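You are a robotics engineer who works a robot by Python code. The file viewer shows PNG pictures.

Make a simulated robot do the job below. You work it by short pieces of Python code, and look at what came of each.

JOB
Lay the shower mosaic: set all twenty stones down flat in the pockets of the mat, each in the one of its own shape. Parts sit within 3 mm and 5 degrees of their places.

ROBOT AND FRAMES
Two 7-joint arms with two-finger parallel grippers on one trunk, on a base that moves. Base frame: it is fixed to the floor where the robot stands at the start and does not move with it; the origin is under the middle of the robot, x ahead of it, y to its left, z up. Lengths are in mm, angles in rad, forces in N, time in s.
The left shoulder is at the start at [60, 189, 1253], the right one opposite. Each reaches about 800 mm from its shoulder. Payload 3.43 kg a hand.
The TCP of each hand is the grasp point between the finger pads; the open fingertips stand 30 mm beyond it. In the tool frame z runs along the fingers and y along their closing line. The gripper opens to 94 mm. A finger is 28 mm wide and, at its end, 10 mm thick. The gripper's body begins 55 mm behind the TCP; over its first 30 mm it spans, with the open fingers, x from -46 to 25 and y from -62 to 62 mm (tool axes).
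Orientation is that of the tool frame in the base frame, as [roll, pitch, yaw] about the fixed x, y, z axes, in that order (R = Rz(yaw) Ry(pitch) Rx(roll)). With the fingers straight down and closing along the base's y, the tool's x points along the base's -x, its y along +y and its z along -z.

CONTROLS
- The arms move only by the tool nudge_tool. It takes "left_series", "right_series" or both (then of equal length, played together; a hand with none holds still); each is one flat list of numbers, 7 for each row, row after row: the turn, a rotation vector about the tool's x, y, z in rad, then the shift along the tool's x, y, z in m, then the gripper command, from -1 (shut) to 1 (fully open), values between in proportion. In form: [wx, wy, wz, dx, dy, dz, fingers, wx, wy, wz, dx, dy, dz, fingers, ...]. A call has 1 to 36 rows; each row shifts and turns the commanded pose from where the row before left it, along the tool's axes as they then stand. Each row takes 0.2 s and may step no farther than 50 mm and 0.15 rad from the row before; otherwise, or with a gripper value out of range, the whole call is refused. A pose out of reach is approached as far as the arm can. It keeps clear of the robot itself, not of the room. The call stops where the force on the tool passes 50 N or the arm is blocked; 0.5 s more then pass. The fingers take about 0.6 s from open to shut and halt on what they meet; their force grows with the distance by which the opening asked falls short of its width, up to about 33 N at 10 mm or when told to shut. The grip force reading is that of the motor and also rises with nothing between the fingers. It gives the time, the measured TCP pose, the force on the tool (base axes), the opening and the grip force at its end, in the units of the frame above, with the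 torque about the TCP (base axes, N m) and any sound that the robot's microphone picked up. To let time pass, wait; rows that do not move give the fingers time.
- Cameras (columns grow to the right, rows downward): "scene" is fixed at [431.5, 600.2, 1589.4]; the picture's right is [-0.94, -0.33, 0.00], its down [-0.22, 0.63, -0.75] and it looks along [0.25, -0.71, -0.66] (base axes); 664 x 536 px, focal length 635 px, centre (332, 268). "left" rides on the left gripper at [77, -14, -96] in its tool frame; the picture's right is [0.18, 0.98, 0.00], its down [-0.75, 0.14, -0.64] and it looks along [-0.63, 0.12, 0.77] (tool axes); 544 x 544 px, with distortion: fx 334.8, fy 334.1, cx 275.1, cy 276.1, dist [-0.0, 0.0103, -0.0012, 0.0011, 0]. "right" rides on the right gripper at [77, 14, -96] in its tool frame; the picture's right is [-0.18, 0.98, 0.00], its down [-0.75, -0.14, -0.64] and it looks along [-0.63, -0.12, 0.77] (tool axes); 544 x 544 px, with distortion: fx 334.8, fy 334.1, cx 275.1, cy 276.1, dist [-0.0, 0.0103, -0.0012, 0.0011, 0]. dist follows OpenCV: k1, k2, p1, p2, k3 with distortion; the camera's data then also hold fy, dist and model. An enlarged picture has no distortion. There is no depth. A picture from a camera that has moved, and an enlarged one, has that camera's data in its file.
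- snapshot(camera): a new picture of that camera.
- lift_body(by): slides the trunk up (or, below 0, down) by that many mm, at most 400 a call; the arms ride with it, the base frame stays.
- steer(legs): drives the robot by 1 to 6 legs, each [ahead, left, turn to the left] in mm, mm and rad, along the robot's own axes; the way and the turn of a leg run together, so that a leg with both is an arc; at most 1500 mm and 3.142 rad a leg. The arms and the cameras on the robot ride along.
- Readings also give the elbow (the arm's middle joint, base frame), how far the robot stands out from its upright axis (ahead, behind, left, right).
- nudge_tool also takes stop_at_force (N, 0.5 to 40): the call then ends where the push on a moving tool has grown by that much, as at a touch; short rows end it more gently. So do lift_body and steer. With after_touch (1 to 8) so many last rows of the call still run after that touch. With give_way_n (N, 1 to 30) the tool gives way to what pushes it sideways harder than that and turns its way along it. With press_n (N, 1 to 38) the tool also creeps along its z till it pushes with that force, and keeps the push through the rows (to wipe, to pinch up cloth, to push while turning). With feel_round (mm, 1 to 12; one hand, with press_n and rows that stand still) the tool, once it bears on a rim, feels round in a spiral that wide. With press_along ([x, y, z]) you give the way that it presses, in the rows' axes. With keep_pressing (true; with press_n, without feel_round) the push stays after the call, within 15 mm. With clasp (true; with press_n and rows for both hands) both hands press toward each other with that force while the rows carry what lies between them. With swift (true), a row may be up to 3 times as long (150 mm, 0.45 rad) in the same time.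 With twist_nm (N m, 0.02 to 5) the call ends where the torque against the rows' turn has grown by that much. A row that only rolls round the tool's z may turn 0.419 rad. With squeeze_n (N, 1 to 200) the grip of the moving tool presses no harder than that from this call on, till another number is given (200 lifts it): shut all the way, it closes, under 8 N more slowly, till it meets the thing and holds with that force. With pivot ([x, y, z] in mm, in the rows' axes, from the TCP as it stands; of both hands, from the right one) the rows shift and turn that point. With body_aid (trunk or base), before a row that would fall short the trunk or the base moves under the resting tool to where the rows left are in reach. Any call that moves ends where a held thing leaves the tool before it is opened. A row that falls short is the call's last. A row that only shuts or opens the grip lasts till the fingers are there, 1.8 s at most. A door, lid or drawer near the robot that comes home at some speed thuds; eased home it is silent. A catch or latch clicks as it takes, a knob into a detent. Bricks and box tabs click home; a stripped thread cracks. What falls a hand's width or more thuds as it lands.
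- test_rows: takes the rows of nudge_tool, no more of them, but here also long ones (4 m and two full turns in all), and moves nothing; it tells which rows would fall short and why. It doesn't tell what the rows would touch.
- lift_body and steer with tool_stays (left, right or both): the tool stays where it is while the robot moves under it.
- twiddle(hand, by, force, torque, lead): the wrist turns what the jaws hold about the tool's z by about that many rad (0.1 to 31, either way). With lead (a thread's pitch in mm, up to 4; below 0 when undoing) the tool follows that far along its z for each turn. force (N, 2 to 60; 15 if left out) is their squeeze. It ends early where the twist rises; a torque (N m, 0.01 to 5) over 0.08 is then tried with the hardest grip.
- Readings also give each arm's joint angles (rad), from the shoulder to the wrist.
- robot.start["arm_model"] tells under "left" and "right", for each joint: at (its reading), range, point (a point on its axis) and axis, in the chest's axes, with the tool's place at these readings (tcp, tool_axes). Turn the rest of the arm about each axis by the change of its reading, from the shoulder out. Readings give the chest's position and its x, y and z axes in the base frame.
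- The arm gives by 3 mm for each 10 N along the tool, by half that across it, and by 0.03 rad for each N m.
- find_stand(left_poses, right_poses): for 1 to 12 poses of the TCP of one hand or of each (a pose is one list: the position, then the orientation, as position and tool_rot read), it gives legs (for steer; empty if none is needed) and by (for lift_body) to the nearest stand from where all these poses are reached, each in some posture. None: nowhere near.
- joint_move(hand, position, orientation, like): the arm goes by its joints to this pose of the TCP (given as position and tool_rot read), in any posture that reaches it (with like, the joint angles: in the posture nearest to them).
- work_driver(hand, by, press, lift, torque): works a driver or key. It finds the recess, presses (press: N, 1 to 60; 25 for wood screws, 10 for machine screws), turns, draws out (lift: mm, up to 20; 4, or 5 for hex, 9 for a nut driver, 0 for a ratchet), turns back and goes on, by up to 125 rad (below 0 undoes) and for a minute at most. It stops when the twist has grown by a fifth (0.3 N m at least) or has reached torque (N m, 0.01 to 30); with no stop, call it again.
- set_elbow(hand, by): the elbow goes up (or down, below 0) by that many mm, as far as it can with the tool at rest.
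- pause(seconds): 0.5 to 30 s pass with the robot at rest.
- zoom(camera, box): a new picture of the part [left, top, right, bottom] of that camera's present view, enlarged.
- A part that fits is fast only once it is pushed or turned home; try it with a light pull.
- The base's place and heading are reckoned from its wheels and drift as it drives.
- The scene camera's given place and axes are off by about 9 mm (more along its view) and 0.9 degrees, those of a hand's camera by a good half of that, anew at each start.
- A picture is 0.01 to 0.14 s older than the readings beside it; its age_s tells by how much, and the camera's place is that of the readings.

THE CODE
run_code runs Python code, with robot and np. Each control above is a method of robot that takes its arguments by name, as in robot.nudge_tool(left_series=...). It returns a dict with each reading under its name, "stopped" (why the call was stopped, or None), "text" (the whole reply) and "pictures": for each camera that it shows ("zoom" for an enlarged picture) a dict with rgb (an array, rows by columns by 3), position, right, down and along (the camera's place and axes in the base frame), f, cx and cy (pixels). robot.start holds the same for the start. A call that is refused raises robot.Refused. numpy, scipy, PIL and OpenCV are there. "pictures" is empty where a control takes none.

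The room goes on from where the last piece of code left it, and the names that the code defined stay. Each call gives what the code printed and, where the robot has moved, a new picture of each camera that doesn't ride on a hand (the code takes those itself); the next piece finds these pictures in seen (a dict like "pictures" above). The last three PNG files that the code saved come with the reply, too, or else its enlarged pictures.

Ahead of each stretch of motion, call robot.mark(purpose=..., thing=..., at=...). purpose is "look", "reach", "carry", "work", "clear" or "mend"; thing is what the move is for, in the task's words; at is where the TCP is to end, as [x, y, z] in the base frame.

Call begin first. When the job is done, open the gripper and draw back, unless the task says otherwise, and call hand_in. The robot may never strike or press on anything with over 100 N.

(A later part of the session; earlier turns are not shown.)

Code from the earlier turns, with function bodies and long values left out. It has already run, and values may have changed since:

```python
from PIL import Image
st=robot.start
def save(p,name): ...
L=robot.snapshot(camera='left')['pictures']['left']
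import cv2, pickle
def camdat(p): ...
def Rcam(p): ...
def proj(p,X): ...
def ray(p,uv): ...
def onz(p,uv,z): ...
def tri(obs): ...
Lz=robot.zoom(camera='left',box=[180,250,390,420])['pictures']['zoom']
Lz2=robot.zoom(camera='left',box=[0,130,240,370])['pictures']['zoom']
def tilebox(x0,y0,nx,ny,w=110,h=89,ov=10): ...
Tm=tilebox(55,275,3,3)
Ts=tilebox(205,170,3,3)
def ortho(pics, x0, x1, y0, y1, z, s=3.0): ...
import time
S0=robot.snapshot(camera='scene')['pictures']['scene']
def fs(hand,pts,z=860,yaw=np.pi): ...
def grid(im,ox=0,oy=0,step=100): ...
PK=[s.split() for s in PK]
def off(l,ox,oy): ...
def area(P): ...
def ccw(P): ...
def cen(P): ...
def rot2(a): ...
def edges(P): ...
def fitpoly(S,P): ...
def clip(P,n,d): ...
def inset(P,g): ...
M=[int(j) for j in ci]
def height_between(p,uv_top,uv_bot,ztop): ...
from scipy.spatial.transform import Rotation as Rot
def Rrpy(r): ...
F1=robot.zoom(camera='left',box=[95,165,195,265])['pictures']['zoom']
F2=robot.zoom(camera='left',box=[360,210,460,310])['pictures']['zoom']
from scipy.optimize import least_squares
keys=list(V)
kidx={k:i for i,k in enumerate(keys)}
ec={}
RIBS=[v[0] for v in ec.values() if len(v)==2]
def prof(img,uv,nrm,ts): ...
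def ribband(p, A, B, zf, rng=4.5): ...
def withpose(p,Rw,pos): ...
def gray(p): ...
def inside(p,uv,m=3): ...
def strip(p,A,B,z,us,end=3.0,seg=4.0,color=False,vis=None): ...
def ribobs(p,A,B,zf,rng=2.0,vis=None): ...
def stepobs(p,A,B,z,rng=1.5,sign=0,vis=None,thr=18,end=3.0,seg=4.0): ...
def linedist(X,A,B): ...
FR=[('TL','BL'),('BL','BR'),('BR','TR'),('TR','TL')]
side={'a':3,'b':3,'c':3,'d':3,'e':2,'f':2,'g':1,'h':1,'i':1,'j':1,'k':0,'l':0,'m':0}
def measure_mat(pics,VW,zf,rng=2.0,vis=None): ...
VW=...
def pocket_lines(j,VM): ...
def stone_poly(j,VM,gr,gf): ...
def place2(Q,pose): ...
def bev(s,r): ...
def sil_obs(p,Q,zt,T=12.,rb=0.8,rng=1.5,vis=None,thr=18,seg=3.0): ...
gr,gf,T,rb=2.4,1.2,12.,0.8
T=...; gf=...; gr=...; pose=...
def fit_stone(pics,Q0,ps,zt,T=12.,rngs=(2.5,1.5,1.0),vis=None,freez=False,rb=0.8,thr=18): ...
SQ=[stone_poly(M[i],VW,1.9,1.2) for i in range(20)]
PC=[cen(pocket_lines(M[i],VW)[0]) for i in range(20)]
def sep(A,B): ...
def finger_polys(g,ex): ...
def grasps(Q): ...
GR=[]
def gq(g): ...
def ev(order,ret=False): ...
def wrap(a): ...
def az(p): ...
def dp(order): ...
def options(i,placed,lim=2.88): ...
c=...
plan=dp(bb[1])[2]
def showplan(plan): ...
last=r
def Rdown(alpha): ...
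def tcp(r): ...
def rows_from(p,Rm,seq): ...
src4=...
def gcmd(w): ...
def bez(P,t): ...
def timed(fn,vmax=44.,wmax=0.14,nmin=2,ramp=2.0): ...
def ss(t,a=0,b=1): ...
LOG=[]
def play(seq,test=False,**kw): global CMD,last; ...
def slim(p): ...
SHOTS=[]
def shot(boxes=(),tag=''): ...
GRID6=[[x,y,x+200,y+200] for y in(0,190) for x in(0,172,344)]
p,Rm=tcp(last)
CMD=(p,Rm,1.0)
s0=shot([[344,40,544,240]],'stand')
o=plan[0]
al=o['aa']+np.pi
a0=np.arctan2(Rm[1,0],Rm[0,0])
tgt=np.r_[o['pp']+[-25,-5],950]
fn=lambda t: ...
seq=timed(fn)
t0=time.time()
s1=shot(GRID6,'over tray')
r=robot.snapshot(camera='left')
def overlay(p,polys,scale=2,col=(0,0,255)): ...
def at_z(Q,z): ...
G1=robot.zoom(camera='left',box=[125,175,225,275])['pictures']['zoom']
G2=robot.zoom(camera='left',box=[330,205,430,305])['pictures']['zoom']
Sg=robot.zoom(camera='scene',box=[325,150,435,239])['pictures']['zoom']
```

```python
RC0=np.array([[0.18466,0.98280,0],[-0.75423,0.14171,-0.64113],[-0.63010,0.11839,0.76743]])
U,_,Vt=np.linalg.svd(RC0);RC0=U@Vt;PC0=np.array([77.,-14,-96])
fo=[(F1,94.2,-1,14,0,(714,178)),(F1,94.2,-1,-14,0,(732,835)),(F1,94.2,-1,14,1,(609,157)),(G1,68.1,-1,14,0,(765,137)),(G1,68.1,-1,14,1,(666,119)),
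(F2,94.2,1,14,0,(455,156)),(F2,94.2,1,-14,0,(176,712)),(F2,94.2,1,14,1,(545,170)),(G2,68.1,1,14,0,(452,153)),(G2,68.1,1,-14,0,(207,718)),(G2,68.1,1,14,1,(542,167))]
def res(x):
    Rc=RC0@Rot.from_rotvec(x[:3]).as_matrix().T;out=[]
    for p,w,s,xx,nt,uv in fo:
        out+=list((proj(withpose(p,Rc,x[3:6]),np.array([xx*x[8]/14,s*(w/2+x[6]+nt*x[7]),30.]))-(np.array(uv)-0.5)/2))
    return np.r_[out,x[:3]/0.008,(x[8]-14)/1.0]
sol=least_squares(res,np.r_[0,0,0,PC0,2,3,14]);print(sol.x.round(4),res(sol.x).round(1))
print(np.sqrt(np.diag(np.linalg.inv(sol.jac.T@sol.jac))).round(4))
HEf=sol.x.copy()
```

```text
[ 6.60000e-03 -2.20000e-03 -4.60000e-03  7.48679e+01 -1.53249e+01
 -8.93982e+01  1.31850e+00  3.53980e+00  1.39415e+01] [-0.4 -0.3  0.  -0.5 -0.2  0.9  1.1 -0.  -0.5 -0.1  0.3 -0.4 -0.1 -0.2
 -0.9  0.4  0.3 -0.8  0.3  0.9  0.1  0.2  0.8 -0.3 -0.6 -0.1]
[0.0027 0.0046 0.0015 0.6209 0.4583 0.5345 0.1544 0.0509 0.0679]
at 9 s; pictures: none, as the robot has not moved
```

```python
src5='''
def Rv(v): return Rot.from_rotvec(v).as_matrix()
def nomtool(p):
    Rt=Rcam(p).T@RC0;return p['position']-Rt@PC0,Rt
def cam_from_tool(pt,Rt,he): return (RC0@Rv(he[:3]).T)@Rt.T, pt+Rt@he[3:6]
def tool_from_cam(Rc,pos,he):
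    Rt=Rc.T@(RC0@Rv(he[:3]).T);return pos-Rt@he[3:6],Rt
def posed(s):
    if '_p' not in s or s['_k'] is not s['cam']:
        for q in s['zs']: gray(q)
        s['_p']=[withpose(q,*s['cam']) for q in s['zs']];s['_k']=s['cam']
    return s['_p']
def pfull(s): return withpose(s['full'],*s['cam'])
def hull_mask(p,pts3,mask,grow):
    uv=proj(p,pts3);h=cv2.convexHull((uv*2).round().astype(np.int32));cv2.fillConvexPoly(mask,h,1)
    if grow: cv2.polylines(mask,[h],True,1,grow*2)
def box3(x0,x1,y0,y1,z0,z1): return np.array([[x,y,z] for x in(x0,x1) for y in(y0,y1) for z in(z0,z1)],float)
def make_vis(s,prisms=(),grow=2):
    full=s['full'];w=s['read']['left_gripper_width'];mask=np.zeros((1088,1088),np.uint8)
    pt=withpose(full,RC0@Rv(HEf[:3]).T,HEf[3:6])
    for sg in(-1,1):
        hull_mask(pt,box3(-14.5,14.5,sg*(w/2),sg*(w/2+12),-45,30),mask,grow)
        hull_mask(pt,box3(-15,15,sg*(w/2-2),sg*(w/2+19),-45,8),mask,grow)
        hull_mask(pt,box3(-17,17,sg*(w/2+4),sg*(w/2+23),-52,-34),mask,grow)
    cv2.fillPoly(mask,[np.array([[0,690],[1088,812],[1088,1088],[0,1088]])],1)
    pw=pfull(s)
    for P in prisms:
        if (((P-pw['position'])@np.asarray(pw['along']))>10).all() and abs(proj(pw,P)).max()<1e4: hull_mask(pw,P,mask,1)
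    def vis(X):
        uv=(proj(pw,X)*2).round().astype(int);ok=((uv>=0)&(uv<1088)).all(-1);uv=np.clip(uv,0,1087)
        return ok&(mask[uv[...,1],uv[...,0]]==0)
    vis.mask=mask
    return vis
def camray(p,uv): return ray(p,np.asarray(uv,float))@Rcam(p).T
'''
exec(src5)
HE=HEf[:6].copy()
def init_shot(s):
    s['cam']=cam_from_tool(*nomtool(s['full']),HE)
init_shot(s0);init_shot(s1)
# coarse shift of the scene estimate into the present frame
pa=np.array([(497,252),(598,250),(640,345),(557,423),(477,357),(240,58),(408,165),(351,309),(265,262),(199,116),(647,160),(827,78),(942,298),(813,208),(434,567),(490,723),(630,766)])/2-0.25
pb=np.array([(548,221),(648,213),(686,307),(606,387),(531,324),(318,31),(472,133),(411,281),(331,235),(275,92),(696,129),(870,45),(975,257),(860,174),(480,536),(531,688),(667,728)])/2-0.25
Xb=onz(s1['full'],pb,812.)[:,:2];c0=np.array([650,-250.])
def res(x): return (proj(pfull(s1),at_z((Xb-c0)@rot2(x[2]).T+c0+x[:2],812+x[3]))-pa).ravel()
sol=least_squares(res,np.zeros(4),loss='soft_l1');print(sol.x,res(sol.x).round(1));sh=sol.x
def mv(P): return (np.asarray(P)-c0)@rot2(sh[2]).T+c0+sh[:2]
pose=[np.r_[mv(q[:2]),q[2]+sh[2]] for q in pose];VW={k:mv(v) for k,v in VW.items()}
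ZT=812+sh[3];ZF=813+sh[3]
R3=Rv([0,0,sh[2]])
def mvcam(p): return Rcam(p)@R3.T,np.r_[mv(p['position'][:2]),p['position'][2]+sh[3]]
scene=dict(zs=Tm+Ts,cam=mvcam(Tm[0]),tag='scene',full=S0)
sL=dict(full=L,zs=[Lz,Lz2,c],cam=mvcam(L),tag='start',read=st) if isinstance(c,dict) else dict(full=L,zs=[Lz,Lz2],cam=mvcam(L),tag='start',read=st)
sL['cam']=cam_from_tool(*nomtool(withpose(L,*sL['cam'])),HE)
SQ=[stone_poly(M[i],VW,1.9,1.2) for i in range(20)]
pose=[np.r_[q[:2],q[2]-sh[2]] for q in pose]   # the model shapes turned with the mat
v=make_vis(s1)
im=overlay(pfull(s1),[at_z(place2(SQ[i],pose[i]),ZT) for i in range(20)]);im[v.mask>0]//=2
Image.fromarray(im).save('a.png')
Image.fromarray(overlay(posed(sL)[0],[at_z(np.array([VW[a],VW[b]]),ZF+4) for a,b in RIBS+FR])).save('b.png')
```

```text
[-1.70861424e+01 -1.23534000e+01 -1.03504045e-02  1.17295843e+01] [-2.2  0.6 -0.3 -1.5  0.1 -0.8  1.1 -0.2  0.8  0.3  0.2 -2.9  0.4 -1.8
 -0.1  1.4 -0.3  0.6 -0.7 -0.6 -0.8  1.  -0.3  0.7 -0.6  0.2  3.   1.8
 -0.2  1.2  1.  -1.5  1.6 -2.4]
at 9 s; pictures: a.png, b.png
```

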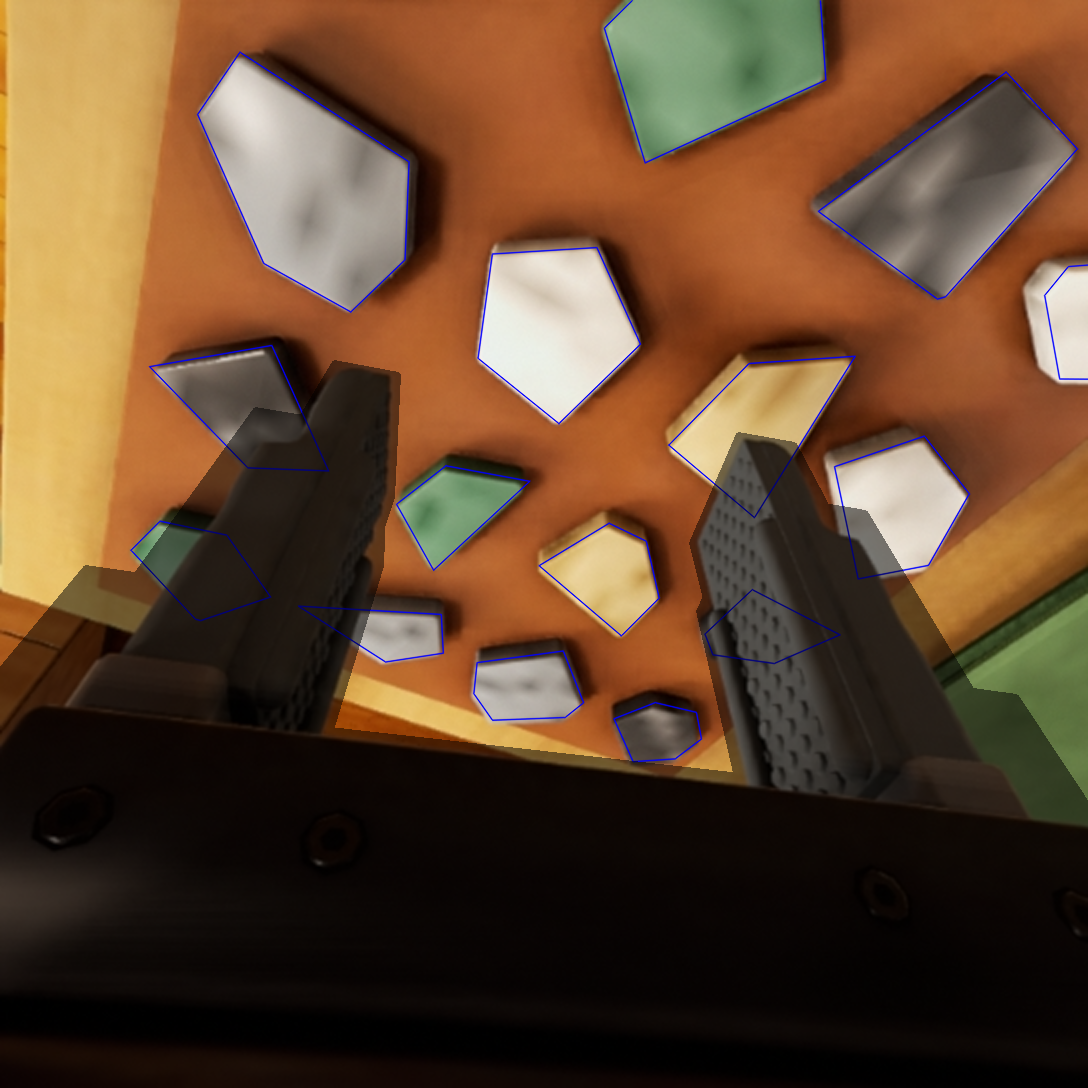

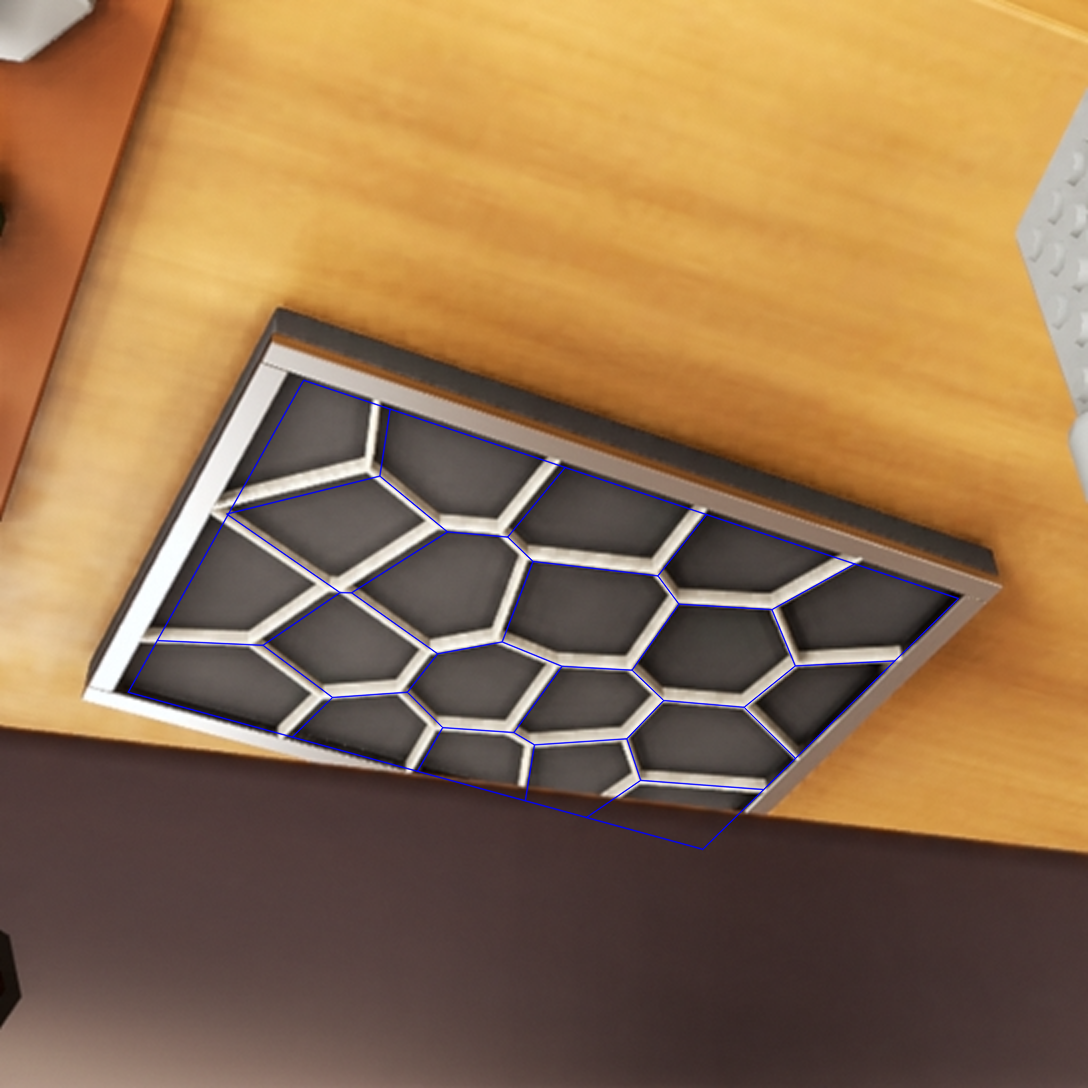

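```python
src6='''
PKc=[]
for j in range(20):
    P=PK[j]
    if area(np.array([VW[k] for k in P]))<0: P=P[::-1]
    PKc.append(P)
def sq_all():
    global SQ,PC
    SQ=[stone_poly(M[i],VW,gr,gf) for i in range(20)];PC=[cen(pocket_lines(M[i],VW)[0]) for i in range(20)]
def prism(Q,z0,z1): return np.r_[at_z(Q,z0),at_z(Q,z1)]
def meas_tray(s,ids,rng=1.2,vis=None):
    out=[]
    for i in ids:
        N0=pocket_lines(M[i],VW)[1]@rot2(pose[i][2]).T;Q=place2(SQ[i],pose[i]);P=PKc[M[i]]
        for p in posed(s):
            c3=at_z(Q,ZT)
            if (((c3-p['position'])@np.asarray(p['along']))<20).any() or not inside(p,proj(p,c3),-150).any(): continue
            for n,bot,sl,uv in sil_obs(p,Q,ZT,T,rb,rng=rng,vis=vis):
                k=int(np.argmax(N0@n));a,b=P[k],P[(k+1)%len(P)]
                out.append((i,kidx[a],kidx[b],-T*0+bot,len(ec[frozenset((a,b))])==1,sl,*camray(p,uv)))
    return np.array(out,float).reshape(-1,9)
def meas_mat(s,rng=1.2,vis=None):
    ps=posed(s)
    return np.array([(-1,kidx[a],kidx[b],zo,0,0,*camray(ps[ip],uv)) for ip,a,b,zo,uv in measure_mat(ps,VW,ZF,rng,vis)],float).reshape(-1,9)
def obs_res(O,Rc,pos,Vv,POS,CEN,zt,zf,T_,g_r,g_f,r_b):
    i=O[:,0].astype(int);stn=i>=0;A=Vv[O[:,1].astype(int)];B=Vv[O[:,2].astype(int)]
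    z=np.where(stn,zt-T_*O[:,3],zf+O[:,3]);d=O[:,6:9]@Rc;t=(z-pos[2])/d[:,2];X=pos[:2]+d[:,:2]*t[:,None]
    P=POS[i];D=X-P[:,:2];c,s=np.cos(P[:,2]),np.sin(P[:,2])
    X=np.where(stn[:,None],np.stack([c*D[:,0]+s*D[:,1],-s*D[:,0]+c*D[:,1]],1)+CEN[i],X)
    return linedist(X,A,B)+stn*(np.where(O[:,4],g_f,g_r)+bev(O[:,5],r_b)),t
def fit_cam(s,O,sig_r=0.02,sig_p=10.,fs=0.15):
    Rc0,p0=s['cam'];Vv=np.array([VW[k] for k in keys]);POS=np.array(pose);CEN=np.array(PC)
    def res(x):
        r,t=obs_res(O,Rc0@Rv(x[:3]).T,p0+x[3:],Vv,POS,CEN,ZT,ZF,T,gr,gf,rb)
        return np.r_[r*np.minimum(1,250/t),0.1*x[:3]/sig_r,0.1*x[3:]/sig_p]
    so=least_squares(res,np.zeros(6),loss='cauchy',f_scale=fs,x_scale=[.01]*3+[1]*3);x=so.x
    s['cam']=(Rc0@Rv(x[:3]).T,p0+x[3:]);r=res(x)[:len(O)]
    return np.median(abs(r)),x
def BA(shots,verbose=True):
    global VW,pose,ZT,ZF,T,gr,gf,rb,HE
    nv=len(keys);V0=np.array([VW[k] for k in keys]);P0=np.array(pose);CEN=np.array(PC);cams=[s['cam'] for s in shots]
    x0=np.r_[V0.ravel(),P0.ravel(),ZT,ZF,T,gr,gf,rb,HE,np.zeros(6*len(shots))];o1=2*nv;o2=o1+60;o3=o2+12
    noms=[nomtool(s['full']) if s.get('kin') else None for s in shots]
    fr=[(kidx[a],kidx[b]) for a,b in FR];sd=[(kidx[k],)+fr[q] for k,q in side.items()];sd=np.array(sd)
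    def parts(x,only=None):
        Vv=x[:o1].reshape(-1,2);POS=x[o1:o2].reshape(-1,3);g=x[o2:o2+6];he=x[o2+6:o3];R=[];Pr=[]
        for n,s in enumerate(shots):
            y=x[o3+6*n:o3+6*n+6];Rc=cams[n][0]@Rv(y[:3]).T;pos=cams[n][1]+y[3:]
            r,t=obs_res(s['O'],Rc,pos,Vv,POS,CEN,*g);R.append(r/t*s['wt'])
            if noms[n] is not None:
                Rn,pn=cam_from_tool(*noms[n],he);Pr+=[Rot.from_matrix(Rc.T@Rn).as_rotvec()/0.002,(pos-pn)/0.6]
            else: Pr+=[y[:3]/0.05,y[3:]/50]
        E=Vv[[b for a,b in fr]]-Vv[[a for a,b in fr]];E=E/np.linalg.norm(E,axis=1)[:,None]
        Pr+=[(Vv-V0).ravel()/5,(POS-P0).ravel()/np.tile([20,20,.2],20),linedist(Vv[sd[:,0]],Vv[sd[:,1]],Vv[sd[:,2]])/0.02,(E*np.roll(E,1,0)).sum(1)/0.0003,
             (he[:3]-HEf[:3])/0.004,(he[3:]-HEf[3:6])/[1,1,2.],[(g[5]-0.8)/0.3,(g[2]-12)/0.5]]
        return np.concatenate(R),np.concatenate(Pr)
    x=x0.copy();step=np.full(len(x),1e-5)
    for it in range(7):
        r,pr=parts(x);w=1/np.sqrt(1+(r/1.5)**2)*0.5
        f0=np.r_[r*w,pr];J=np.empty((len(f0),len(x)))
        for k in range(len(x)):
            y=x.copy();y[k]+=step[k];r2,p2=parts(y);J[:,k]=(np.r_[r2*w,p2]-f0)/step[k]
        H=J.T@J;dx=-np.linalg.solve(H+1e-9*np.eye(len(x)),J.T@f0);x=x+dx
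        if abs(dx).max()<0.01: break
    sg=np.sqrt(np.diag(np.linalg.inv(H)))
    VW={k:x[2*n:2*n+2].copy() for n,k in enumerate(keys)};POS=x[o1:o2].reshape(-1,3);ZT,ZF,T,gr,gf,rb=x[o2:o2+6];HE=x[o2+6:o3].copy()
    sq_all();pose=[np.r_[POS[i,:2]+rot2(POS[i,2])@(PC[i]-CEN[i]),POS[i,2]] for i in range(20)]
    for n,s in enumerate(shots):
        y=x[o3+6*n:o3+6*n+6];s['cam']=(cams[n][0]@Rv(y[:3]).T,cams[n][1]+y[3:])
        if verbose:
            r,t=obs_res(s['O'],*s['cam'],np.array([VW[k] for k in keys]),np.array(pose),np.array(PC),ZT,ZF,T,gr,gf,rb);ex=''
            if noms[n] is not None:
                Rn,pn=cam_from_tool(*noms[n],HE);ex=(Rot.from_matrix(s['cam'][0].T@Rn).as_rotvec().round(4),(s['cam'][1]-pn).round(2))
            print(' ',s['tag'],len(r),'mad %.3f'%np.median(abs(r)),ex)
    print('ZT ZF T gr gf rb',x[o2:o2+6].round(3),sg[o2:o2+6].round(3));print('HE',HE.round(4),sg[o2+6:o3].round(4))
    cs=np.array([VW[a] for a,b in FR]);print('mat',np.linalg.norm(np.roll(cs,-1,0)-cs,axis=1).round(2))
'''
exec(src6)
gr,gf,T=1.75,1.1,12.4;sq_all();ALL=list(range(20))
for s in (s0,s1): s['kin']=True
scene['wt']=1000/0.08;s0['wt']=s1['wt']=sL['wt']=250/0.08
# start picture: first align it on the mat by hand-picked junctions
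pts={'J':(372,466),'v':(338,586),'f':(214,508),'D':(775,600),'E':(658,570),'B':(795,660),'q':(514,734)}
so=least_squares(lambda x:np.r_[(proj(withpose(Lz,sL['cam'][0]@Rv(x[:3]).T,sL['cam'][1]+x[3:]),at_z(np.array([VW[k] for k in pts]),ZF+3))-np.array(list(pts.values()))/2).ravel(),x[:3]/0.02,x[3:]/20],np.zeros(6))
print(so.x);sL['cam']=(sL['cam'][0]@Rv(so.x[:3]).T,sL['cam'][1]+so.x[3:])
for rng in(2.5,1.2):
    s1['O']=meas_tray(s1,ALL,rng,make_vis(s1));print(len(s1['O']),fit_cam(s1,s1['O'],0.003,5))
    sL['O']=meas_mat(sL,rng,make_vis(sL));print(len(sL['O']),fit_cam(sL,sL['O']))
scene['O']=np.r_[meas_tray(scene,ALL),meas_mat(scene)]
BA([scene,s1,sL])
Image.fromarray(overlay(posed(s0)[0],[at_z(place2(SQ[i],pose[i]),ZT) for i in range(20)])).save('a.png')
Image.fromarray(overlay(posed(sL)[1],[at_z(place2(SQ[i],pose[i]),ZT) for i in range(20)])).save('b.png')
```

```text
[ 9.24115917e-03  9.33239178e-03 -7.40524235e-02  1.10578480e+01
  3.31819850e+01 -1.38924929e+00]
526 (np.float64(0.20014484713772962), array([ 7.05525690e-03, -2.53307029e-04,  4.10406737e-03, -5.76229277e-01,
       -1.29117540e+00, -7.55189006e-01]))
73 (np.float64(0.05107130626833184), array([-8.92447121e-03, -9.25111158e-03,  6.82739867e-02,  1.19243327e+00,
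       -2.57985597e+01, -7.74808371e+00]))
554 (np.float64(0.17928265660338094), array([ 1.03906277e-03, -2.34166489e-04, -4.32372425e-05, -1.05279951e-01,
       -1.96295582e-01,  1.33922184e-01]))
267 (np.float64(0.054719771119309056), array([-1.99020827e-04, -1.73421022e-03,  2.25260375e-03,  8.21899009e-02,
       -7.46723939e-01, -1.25034860e+00]))
  scene 1843 mad 0.054 
  over tray 554 mad 0.066 (array([0.0004, 0.0001, 0.0006]), array([0.03, 0.31, 0.  ]))
  start 267 mad 0.118 
ZT ZF T gr gf rb [825.613 824.146  12.832   1.712   1.009   1.073] [2.204 2.617 0.163 0.051 0.055 0.155]
HE [ 6.70000e-03 -6.00000e-04 -7.00000e-03  7.57269e+01 -1.51524e+01
 -8.94052e+01] [1.8000e-03 1.8000e-03 3.0000e-03 9.1860e-01 8.9240e-01 1.9968e+00]
mat [179.37 244.46 179.36 244.47]
at 9 s; pictures: a.png, b.png
```

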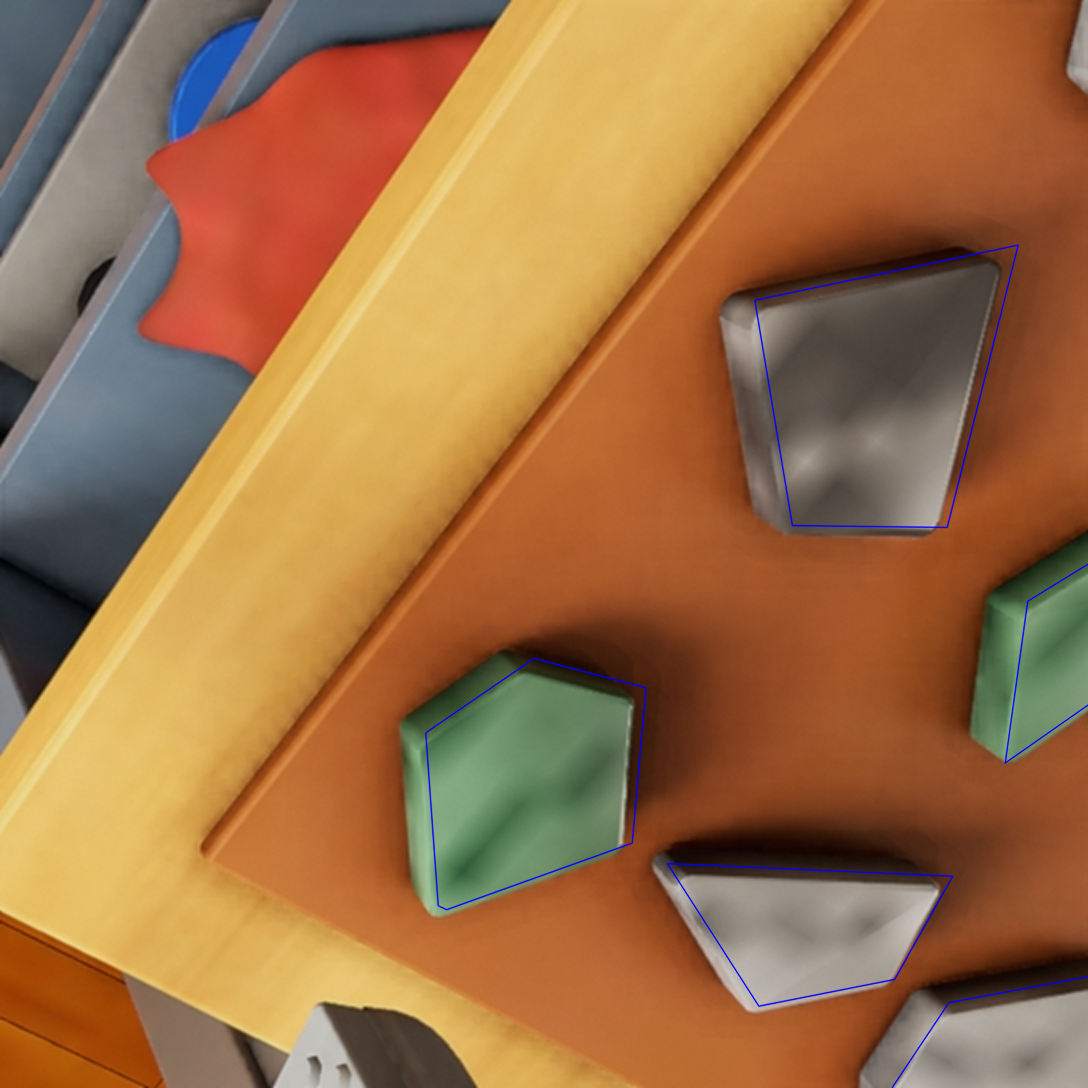

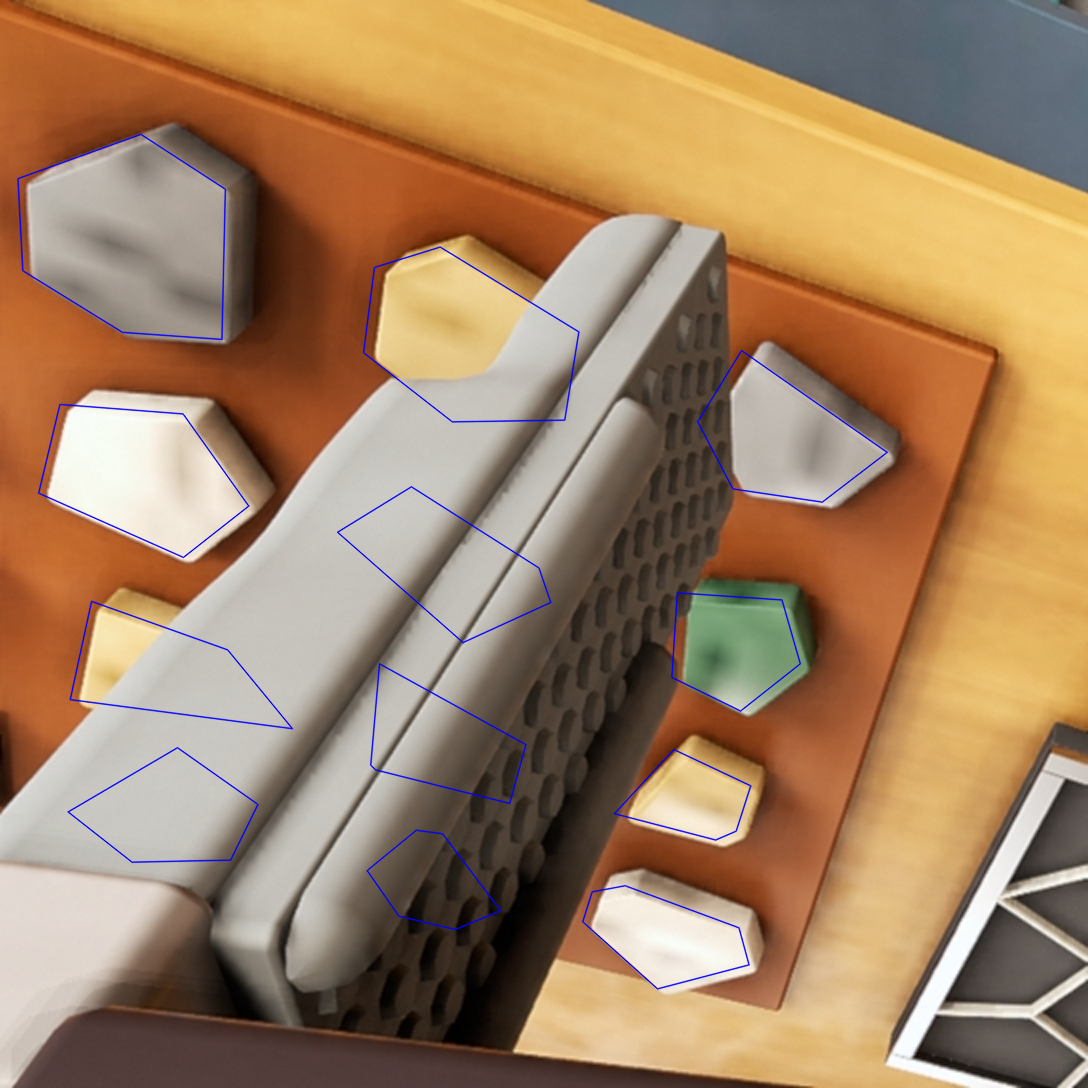

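```python
keep=sL['cam']
for rng in(4.5,2.5,1.2):
    Ot=meas_tray(sL,[17,12,7,15,10,5,0,16],rng,make_vis(sL));print(len(Ot),fit_cam(sL,Ot,0.003,5,fs=0.15*rng))
sL['cam']=keep;sL['O']=np.r_[meas_mat(sL,1.2,make_vis(sL)),Ot]
for rng in(4,2.5,1.2):
    s0['O']=meas_tray(s0,[18,19,14,13,9],rng,make_vis(s0));print(len(s0['O']),fit_cam(s0,s0['O'],0.003,5,fs=0.15*rng))
BA([scene,s1,sL,s0])
BA([scene,s1,sL,s0])
for s in(s1,s0): s['O']=meas_tray(s,ALL,1.0,make_vis(s))
sL['O']=np.r_[meas_mat(sL,1.2,make_vis(sL)),meas_tray(sL,ALL,1.0,make_vis(sL))]
scene['O']=np.r_[meas_tray(scene,ALL,1.0),meas_mat(scene)]
BA([scene,s1,sL,s0])
print(scene['cam'][1]-mvcam(Tm[0])[1])
```

```text
190 (np.float64(0.07622097105417672), array([ 4.37467754e-05, -1.20504670e-03,  9.42893269e-04,  2.09402691e-01,
       -4.25740490e+00, -4.48550938e+00]))
218 (np.float64(0.05287341127828917), array([ 4.12711208e-04,  5.70465168e-04, -1.54678334e-04,  2.59048469e-01,
       -3.35580776e-01,  2.30306137e-01]))
216 (np.float64(0.05292415155122854), array([ 6.55454571e-05, -1.14994024e-04, -6.10592643e-05,  1.73494175e-02,
       -5.74034922e-02, -1.00673181e-01]))
162 (np.float64(0.09598504746070062), array([-3.83013638e-03,  6.15074842e-03, -3.68936561e-03,  4.23163008e+00,
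        4.40573614e+00, -4.11786987e-01]))
159 (np.float64(0.08838488230402974), array([ 0.00188101,  0.0018087 ,  0.00114027,  0.55072506, -0.92694763,
        0.6399757 ]))
154 (np.float64(0.07588002242084849), array([ 1.64770980e-03,  3.35900333e-04,  1.00319537e-03,  8.53442405e-02,
       -8.70765565e-01,  1.48033493e-01]))
  scene 1843 mad 0.055 
  over tray 554 mad 0.065 (array([ 0.0008, -0.0012,  0.0015]), array([-1.01,  0.72,  0.13]))
  start 483 mad 0.133 
  stand 154 mad 0.094 (array([-0.0004,  0.0019, -0.0007]), array([ 0.57, -0.29, -0.13]))
ZT ZF T gr gf rb [824.612 817.735  13.018   1.857   1.174   1.213] [2.121 2.123 0.153 0.022 0.037 0.147]
HE [ 9.00000e-03 -6.00000e-04 -7.90000e-03  7.62379e+01 -1.63857e+01
 -8.93236e+01] [1.4000e-03 1.5000e-03 2.1000e-03 8.2480e-01 8.1430e-01 1.9966e+00]
mat [181.31 247.27 181.3  247.28]
  scene 1843 mad 0.055 
  over tray 554 mad 0.059 (array([ 0.0008, -0.0011,  0.0012]), array([-0.84,  0.6 ,  0.11]))
  start 483 mad 0.132 
  stand 154 mad 0.074 (array([-0.0004,  0.0018, -0.0006]), array([ 0.46, -0.26, -0.11]))
ZT ZF T gr gf rb [824.549 817.607  13.1     1.854   1.154   1.28 ] [2.12  2.123 0.153 0.022 0.038 0.147]
HE [ 9.20000e-03 -7.00000e-04 -7.10000e-03  7.59448e+01 -1.62879e+01
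 -8.93362e+01] [1.4000e-03 1.5000e-03 2.1000e-03 8.2460e-01 8.1400e-01 1.9966e+00]
mat [181.39 247.38 181.38 247.39]
  scene 1879 mad 0.055 
  over tray 554 mad 0.054 (array([ 0.0006, -0.001 ,  0.001 ]), array([-0.75,  0.51,  0.14]))
  start 454 mad 0.121 
  stand 153 mad 0.083 (array([-0.0002,  0.0017, -0.0005]), array([ 0.43, -0.23, -0.14]))
ZT ZF T gr gf rb [824.582 817.665  13.179   1.848   1.134   1.335] [2.12  2.123 0.152 0.022 0.038 0.145]
HE [ 9.30000e-03 -6.00000e-04 -6.30000e-03  7.57622e+01 -1.61077e+01
 -8.93420e+01] [1.4000e-03 1.5000e-03 2.1000e-03 8.2450e-01 8.1380e-01 1.9966e+00]
mat [181.36 247.37 181.36 247.37]
[-2.53655433  6.6307062  -4.12022145]
at 9 s; pictures: none, as the robot has not moved
```

```python
src7='''
def true_tool(s): return tool_from_cam(*s['cam'],HEf)
def alpha_of(Rm,near): a=np.arctan2(Rm[1,0],Rm[0,0]);return near+wrap(a-near)
def set_off(s):
    global OFF
    p,Rm=true_tool(s);OFF=(p-s['cmd'][0],Rm@s['cmd'][1].T)
    print('true tool',p.round(2),'tilt',Rm[:2,2].round(4),'off',OFF[0].round(2),Rot.from_matrix(OFF[1]).as_rotvec().round(4))
def tocmd(seq,off0=None):
    return [(np.asarray(q)-OFF[0],OFF[1].T@(Rdown(a) if np.ndim(a)==0 else a),f) for q,a,f in seq]
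def now_true(): return CMD[0]+OFF[0],OFF[1]@CMD[1]
def regrasp(o):
    """the planned grasp on the present model"""
    g0=GR[o['i']][o['gk']];Q=SQ[o['i']];N,D,l=edges(Q);k=int(np.argmax(N@g0['n']));n=N[k];t=np.array([-n[1],n[0]])
    w=D[k]-(Q@n).min();return dict(n=n,w=w,c=n*(D[k]-w/2)+t*(g0['c']@np.array([-g0['n'][1],g0['n'][0]])))
def pick_pose(o):
    g=regrasp(o);ps=pose[o['i']];a=np.arctan2(g['n'][1],g['n'][0])+ps[2]+o['s']*np.pi/2;a0=o['aa']+np.pi
    return place2(g['c'][None],ps)[0],a0+wrap(a-a0),g['w']
def place_pose(o):
    g=regrasp(o);a=np.arctan2(g['n'][1],g['n'][0])+o['s']*np.pi/2;a0=o['ab']+np.pi
    return g['c']+PC[o['i']],a0+wrap(a-a0)
def line_seq(p1,a1,f1,vmax=25.,nmin=2,ctrl=None,fwin=(0,1)):
    p0,R0=now_true();a0=alpha_of(R0,a1);f0=CMD[2];dR=Rot.from_matrix(R0@Rdown(a0).T).as_rotvec()
    P=[p0]+(ctrl or [])+[np.asarray(p1,float)]
    S=timed(lambda t:(bez(P,t),a0+(a1-a0)*t,f0+(f1-f0)*ss(t,*fwin),t),vmax=vmax,nmin=nmin)
    return [(q,Rv(dR*(1-t))@Rdown(a),f) for q,a,f,t in S]
'''
exec(src7)
set_off(s1);o=plan[0];xy,al,w=pick_pose(o);print(xy,al,w)
seq=line_seq(np.r_[xy,ZT+30+14],al,gcmd(w+8),vmax=35)
r=play(tocmd(seq+[seq[-1]]))
s2=shot(GRID6,'pre12');init_shot(s2)
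s2['O']=meas_tray(s2,ALL,2.5,make_vis(s2));print(len(s2['O']),fit_cam(s2,s2['O'],0.003,5,0.4))
s2['O']=meas_tray(s2,ALL,1.0,make_vis(s2));print(len(s2['O']),fit_cam(s2,s2['O'],0.003,5))
Image.fromarray(overlay(pfull(s2),[at_z(place2(SQ[i],pose[i]),ZT) for i in range(20)])).save('a.png')
s2['kin']=True;s2['wt']=200/0.08
BA([scene,s1,sL,s0,s2]);set_off(s2)
```

```text
true tool [ 633.95 -259.26  949.46] tilt [-0.0051  0.0029] off [ 2.68  3.04 -0.54] [0.0029 0.0051 0.0003]
[ 637.51885759 -268.56582822] 1.6596338623896343 53.064263098330244
t 10.1 n 6 stopped None pos [ 638.2 -269.5  868.1] err [ 3.4  2.1 -1. ] [-0.0005  0.0094  0.0027] F [0.0, 0.2, 0.7] w 60.7 0.1 chest [250.2, 36.1, 1252.9]
shot 2 pre12 cam in tool [ 76.29 -14.33 -97.86] cam in cmd [ 78.02 -10.08 -96.99]
294 (np.float64(0.16319177089524528), array([-2.67449234e-03, -5.10411055e-04, -1.12508475e-03, -1.13470115e+00,
        3.97405662e-01,  1.20553397e-01]))
313 (np.float64(0.08072211901112913), array([ 0.00188982, -0.00062683,  0.00094785, -0.17816722, -0.19951431,
        0.16930132]))
  scene 1879 mad 0.061 
  over tray 554 mad 0.051 (array([ 0.0007, -0.0007,  0.001 ]), array([-0.25,  0.41,  0.  ]))
  start 454 mad 0.129 
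  stand 153 mad 0.067 (array([ 0.0004,  0.0021, -0.0005]), array([ 0.62, -0.29, -0.12]))
  pre12 313 mad 0.072 (array([-0.0008, -0.0007, -0.0003]), array([-0.79,  0.09,  0.11]))
ZT ZF T gr gf rb [824.362 817.417  13.29    1.858   1.05    1.391] [2.066 2.069 0.143 0.021 0.037 0.136]
HE [ 9.10000e-03 -1.10000e-03 -5.30000e-03  7.55764e+01 -1.64117e+01
 -8.93265e+01] [1.2000e-03 1.2000e-03 1.9000e-03 7.8750e-01 7.6790e-01 1.9964e+00]
mat [181.52 247.59 181.53 247.58]
true tool [ 636.15 -269.52  870.02] tilt [-0.0051 -0.0038] off [1.31 2.08 0.9 ] [-0.0009  0.0102  0.0053]
at 10 s; pictures: scene, a.png
```

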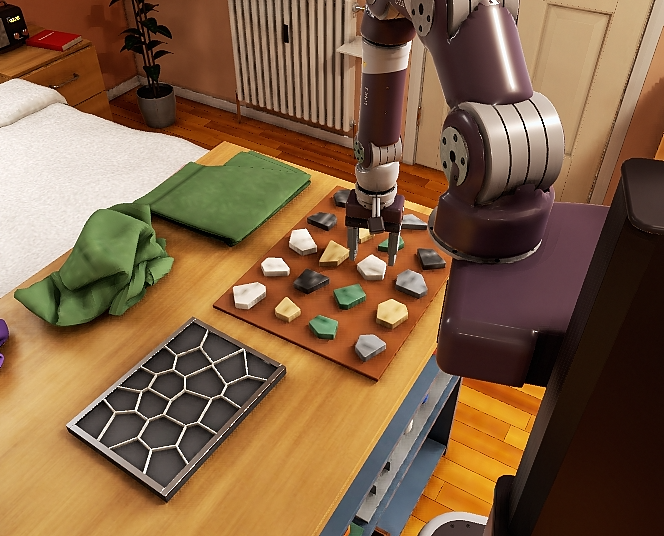

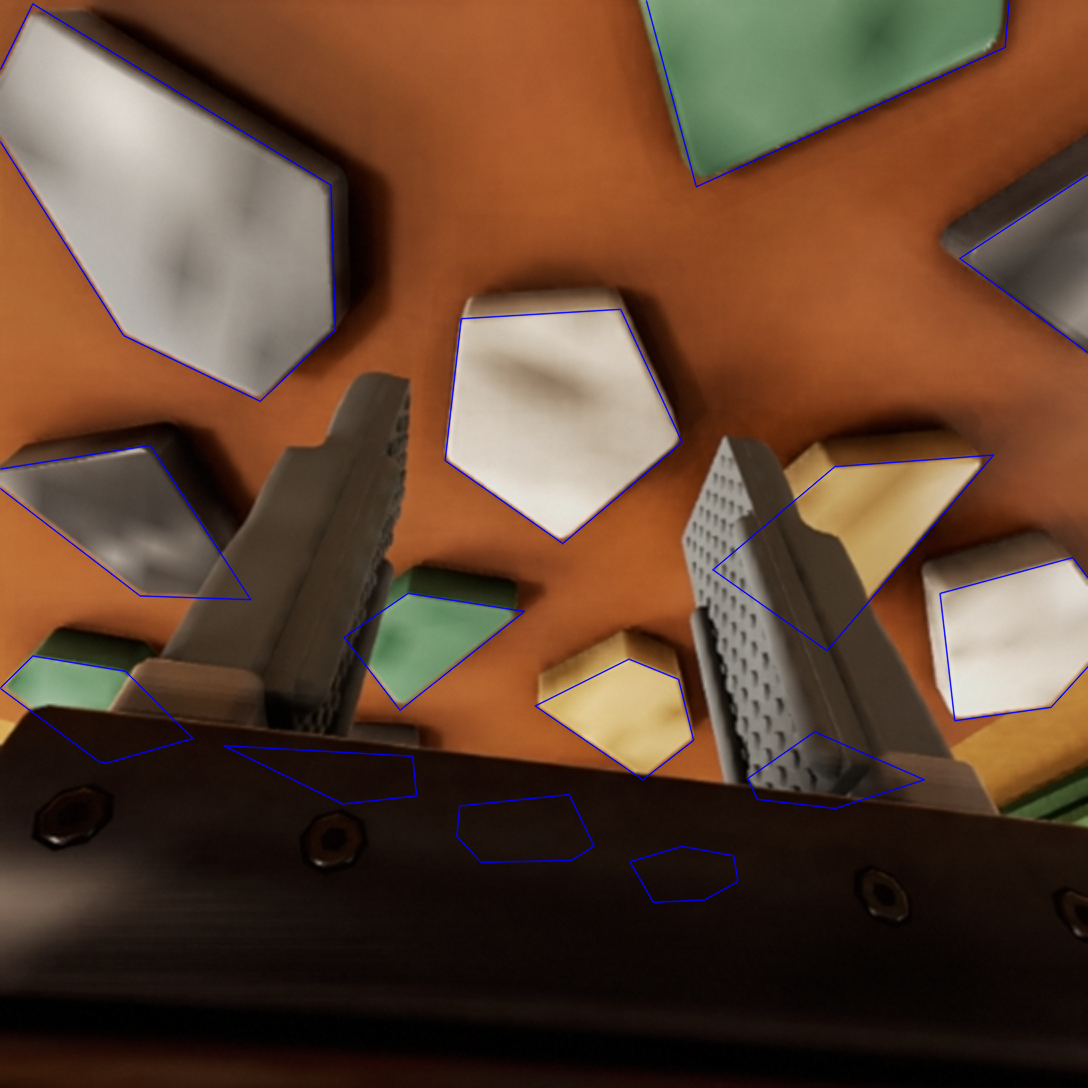

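```python
src8='''
def locate(s,ids,prisms=(),mat=False,rngs=(2.5,1.0)):
    init_shot(s)
    for rng in rngs:
        v=make_vis(s,prisms(s) if callable(prisms) else prisms);O=meas_tray(s,ids,rng,v)
        if mat: O=np.r_[O,meas_mat(s,rng,v)]
        s['O']=O;m,x=fit_cam(s,O,0.004,5,0.15*rng)
    Rn,pn=cam_from_tool(*nomtool(s['full']),HE)
    print('located n',len(O),'mad %.3f'%m,'vs kin',Rot.from_matrix(s['cam'][0].T@Rn).as_rotvec().round(4),(s['cam'][1]-pn).round(2))
    s['kin']=True;s['wt']=200/0.08
'''
exec(src8)
xy,al,w=pick_pose(o)
seq=line_seq(np.r_[xy,ZT+30-6],al,CMD[2],vmax=12)
r=play(tocmd(seq+[seq[-1]]));print(r['left_joint angles'])
s3=shot(GRID6+[[195,170,365,340]],'at12');locate(s3,ALL);set_off(s3);print(xy,al,alpha_of(true_tool(s3)[1],al))
Image.fromarray(overlay(posed(s3)[-1],[at_z(place2(SQ[12],pose[12]),ZT),at_z(place2(SQ[12],pose[12]),ZT-T)])).save('a.png')
uv=proj(withpose(S0,*scene['cam']),np.r_[xy,ZT+5]);Sg=robot.zoom(camera='scene',box=[int(uv[0]-40),int(uv[1]-32),int(uv[0]+40),int(uv[1]+32)])['pictures']['zoom'];save(Sg,'b.png')
```

```text
t 11.3 n 6 stopped None pos [ 638.2 -266.8  848.4] err [1.8 4.2 0.9] [-0.0014  0.0056  0.0005] F [-0.1, 0.1, 0.5] w 60.7 0.0 chest [250.2, 36.0, 1252.8]
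[0.572, 0.85, 0.719, 1.538, -0.072, 0.031, -0.49]
shot 3 at12 cam in tool [ 75.27 -13.86 -97.84] cam in cmd [ 79.41 -11.15 -98.76]
located n 259 mad 0.064 vs kin [-0.0007 -0.0008 -0.0012] [-0.23 -0.08 -0.35]
true tool [ 636.97 -268.02  849.82] tilt [ 0.0024 -0.0013] off [0.6  3.   2.35] [-0.0021  0.0078  0.0013]
[ 637.6724954  -268.93884076] 1.6598774191062589 1.6558910950789687
at 11 s; pictures: scene, a.png, b.png
```

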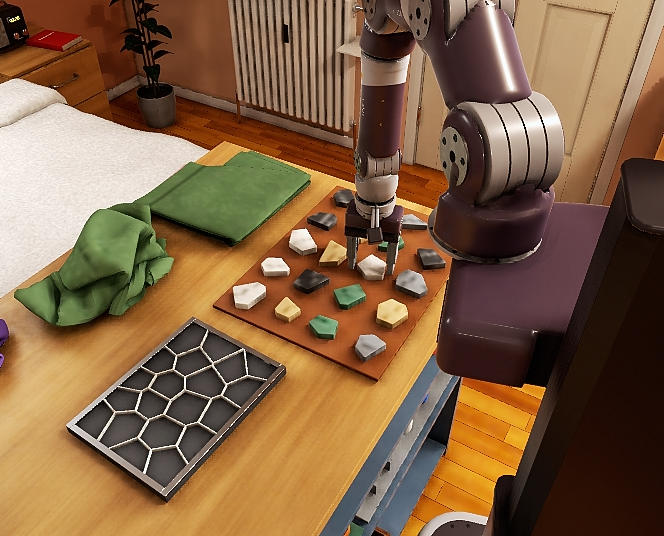

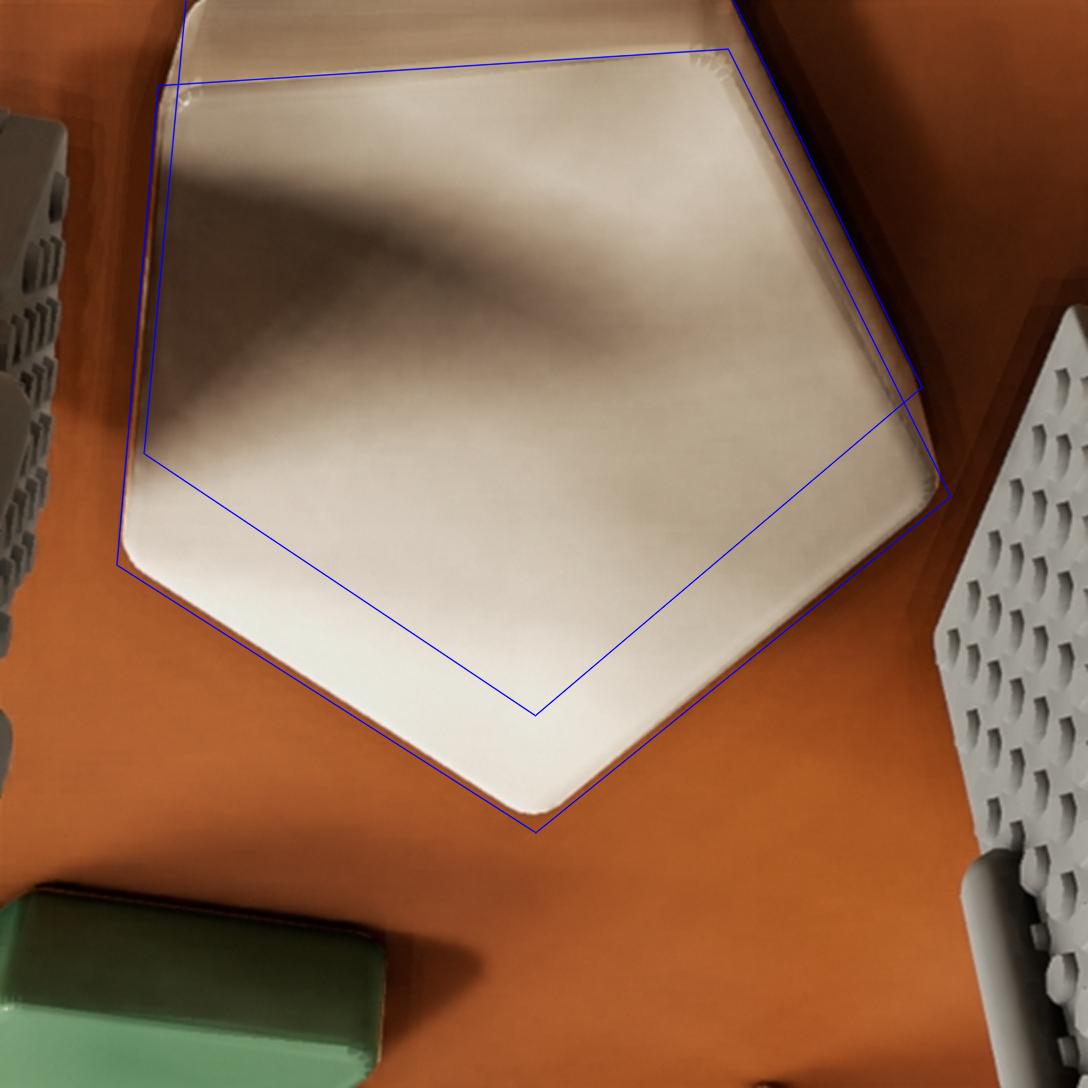

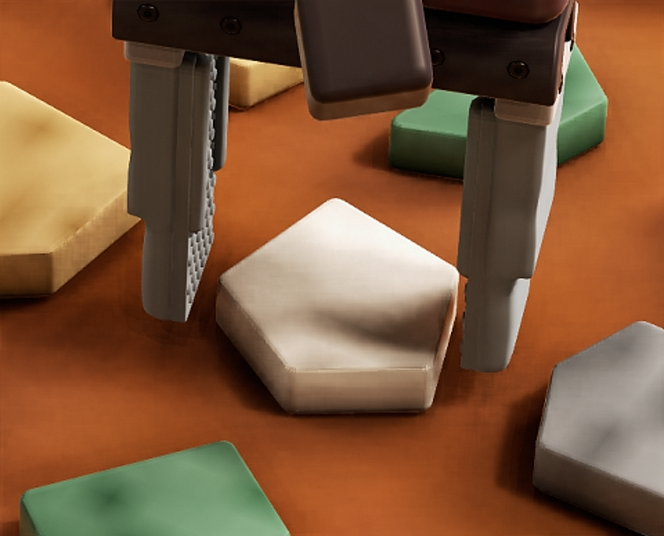

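```python
def tips(s,w=None):
    p,Rm=true_tool(s);w=w or s['read']['left_gripper_width']
    return [np.array([[14,sg*(w/2+1.3),20],[14,sg*(w/2+1.3),30],[-14,sg*(w/2+1.3),30],[-14,sg*(w/2+1.3),20]])@Rm.T+p for sg in(1,-1)]
pS=withpose(Sg,*scene['cam'])
Image.fromarray(overlay(pS,[(t_,(255,0,0)) for t_ in tips(s3)]+[at_z(place2(SQ[12],pose[12]),ZT)])).save('a.png')
print([proj(pS,t_).round(1)*2 for t_ in tips(s3)], proj(pS,np.array([[*xy,820],[*xy,821]]))*2)
```

```text
[array([[363.6, 580.6],
       [361.6, 648. ],
       [414.4, 489.6],
       [416.8, 422.4]]), array([[926. , 671.8],
       [920.8, 739.4],
       [964.6, 577.8],
       [970. , 510.4]])] [[661.03860732 605.44924488]
 [661.40073544 598.73028214]]
at 11 s; pictures: a.png
```

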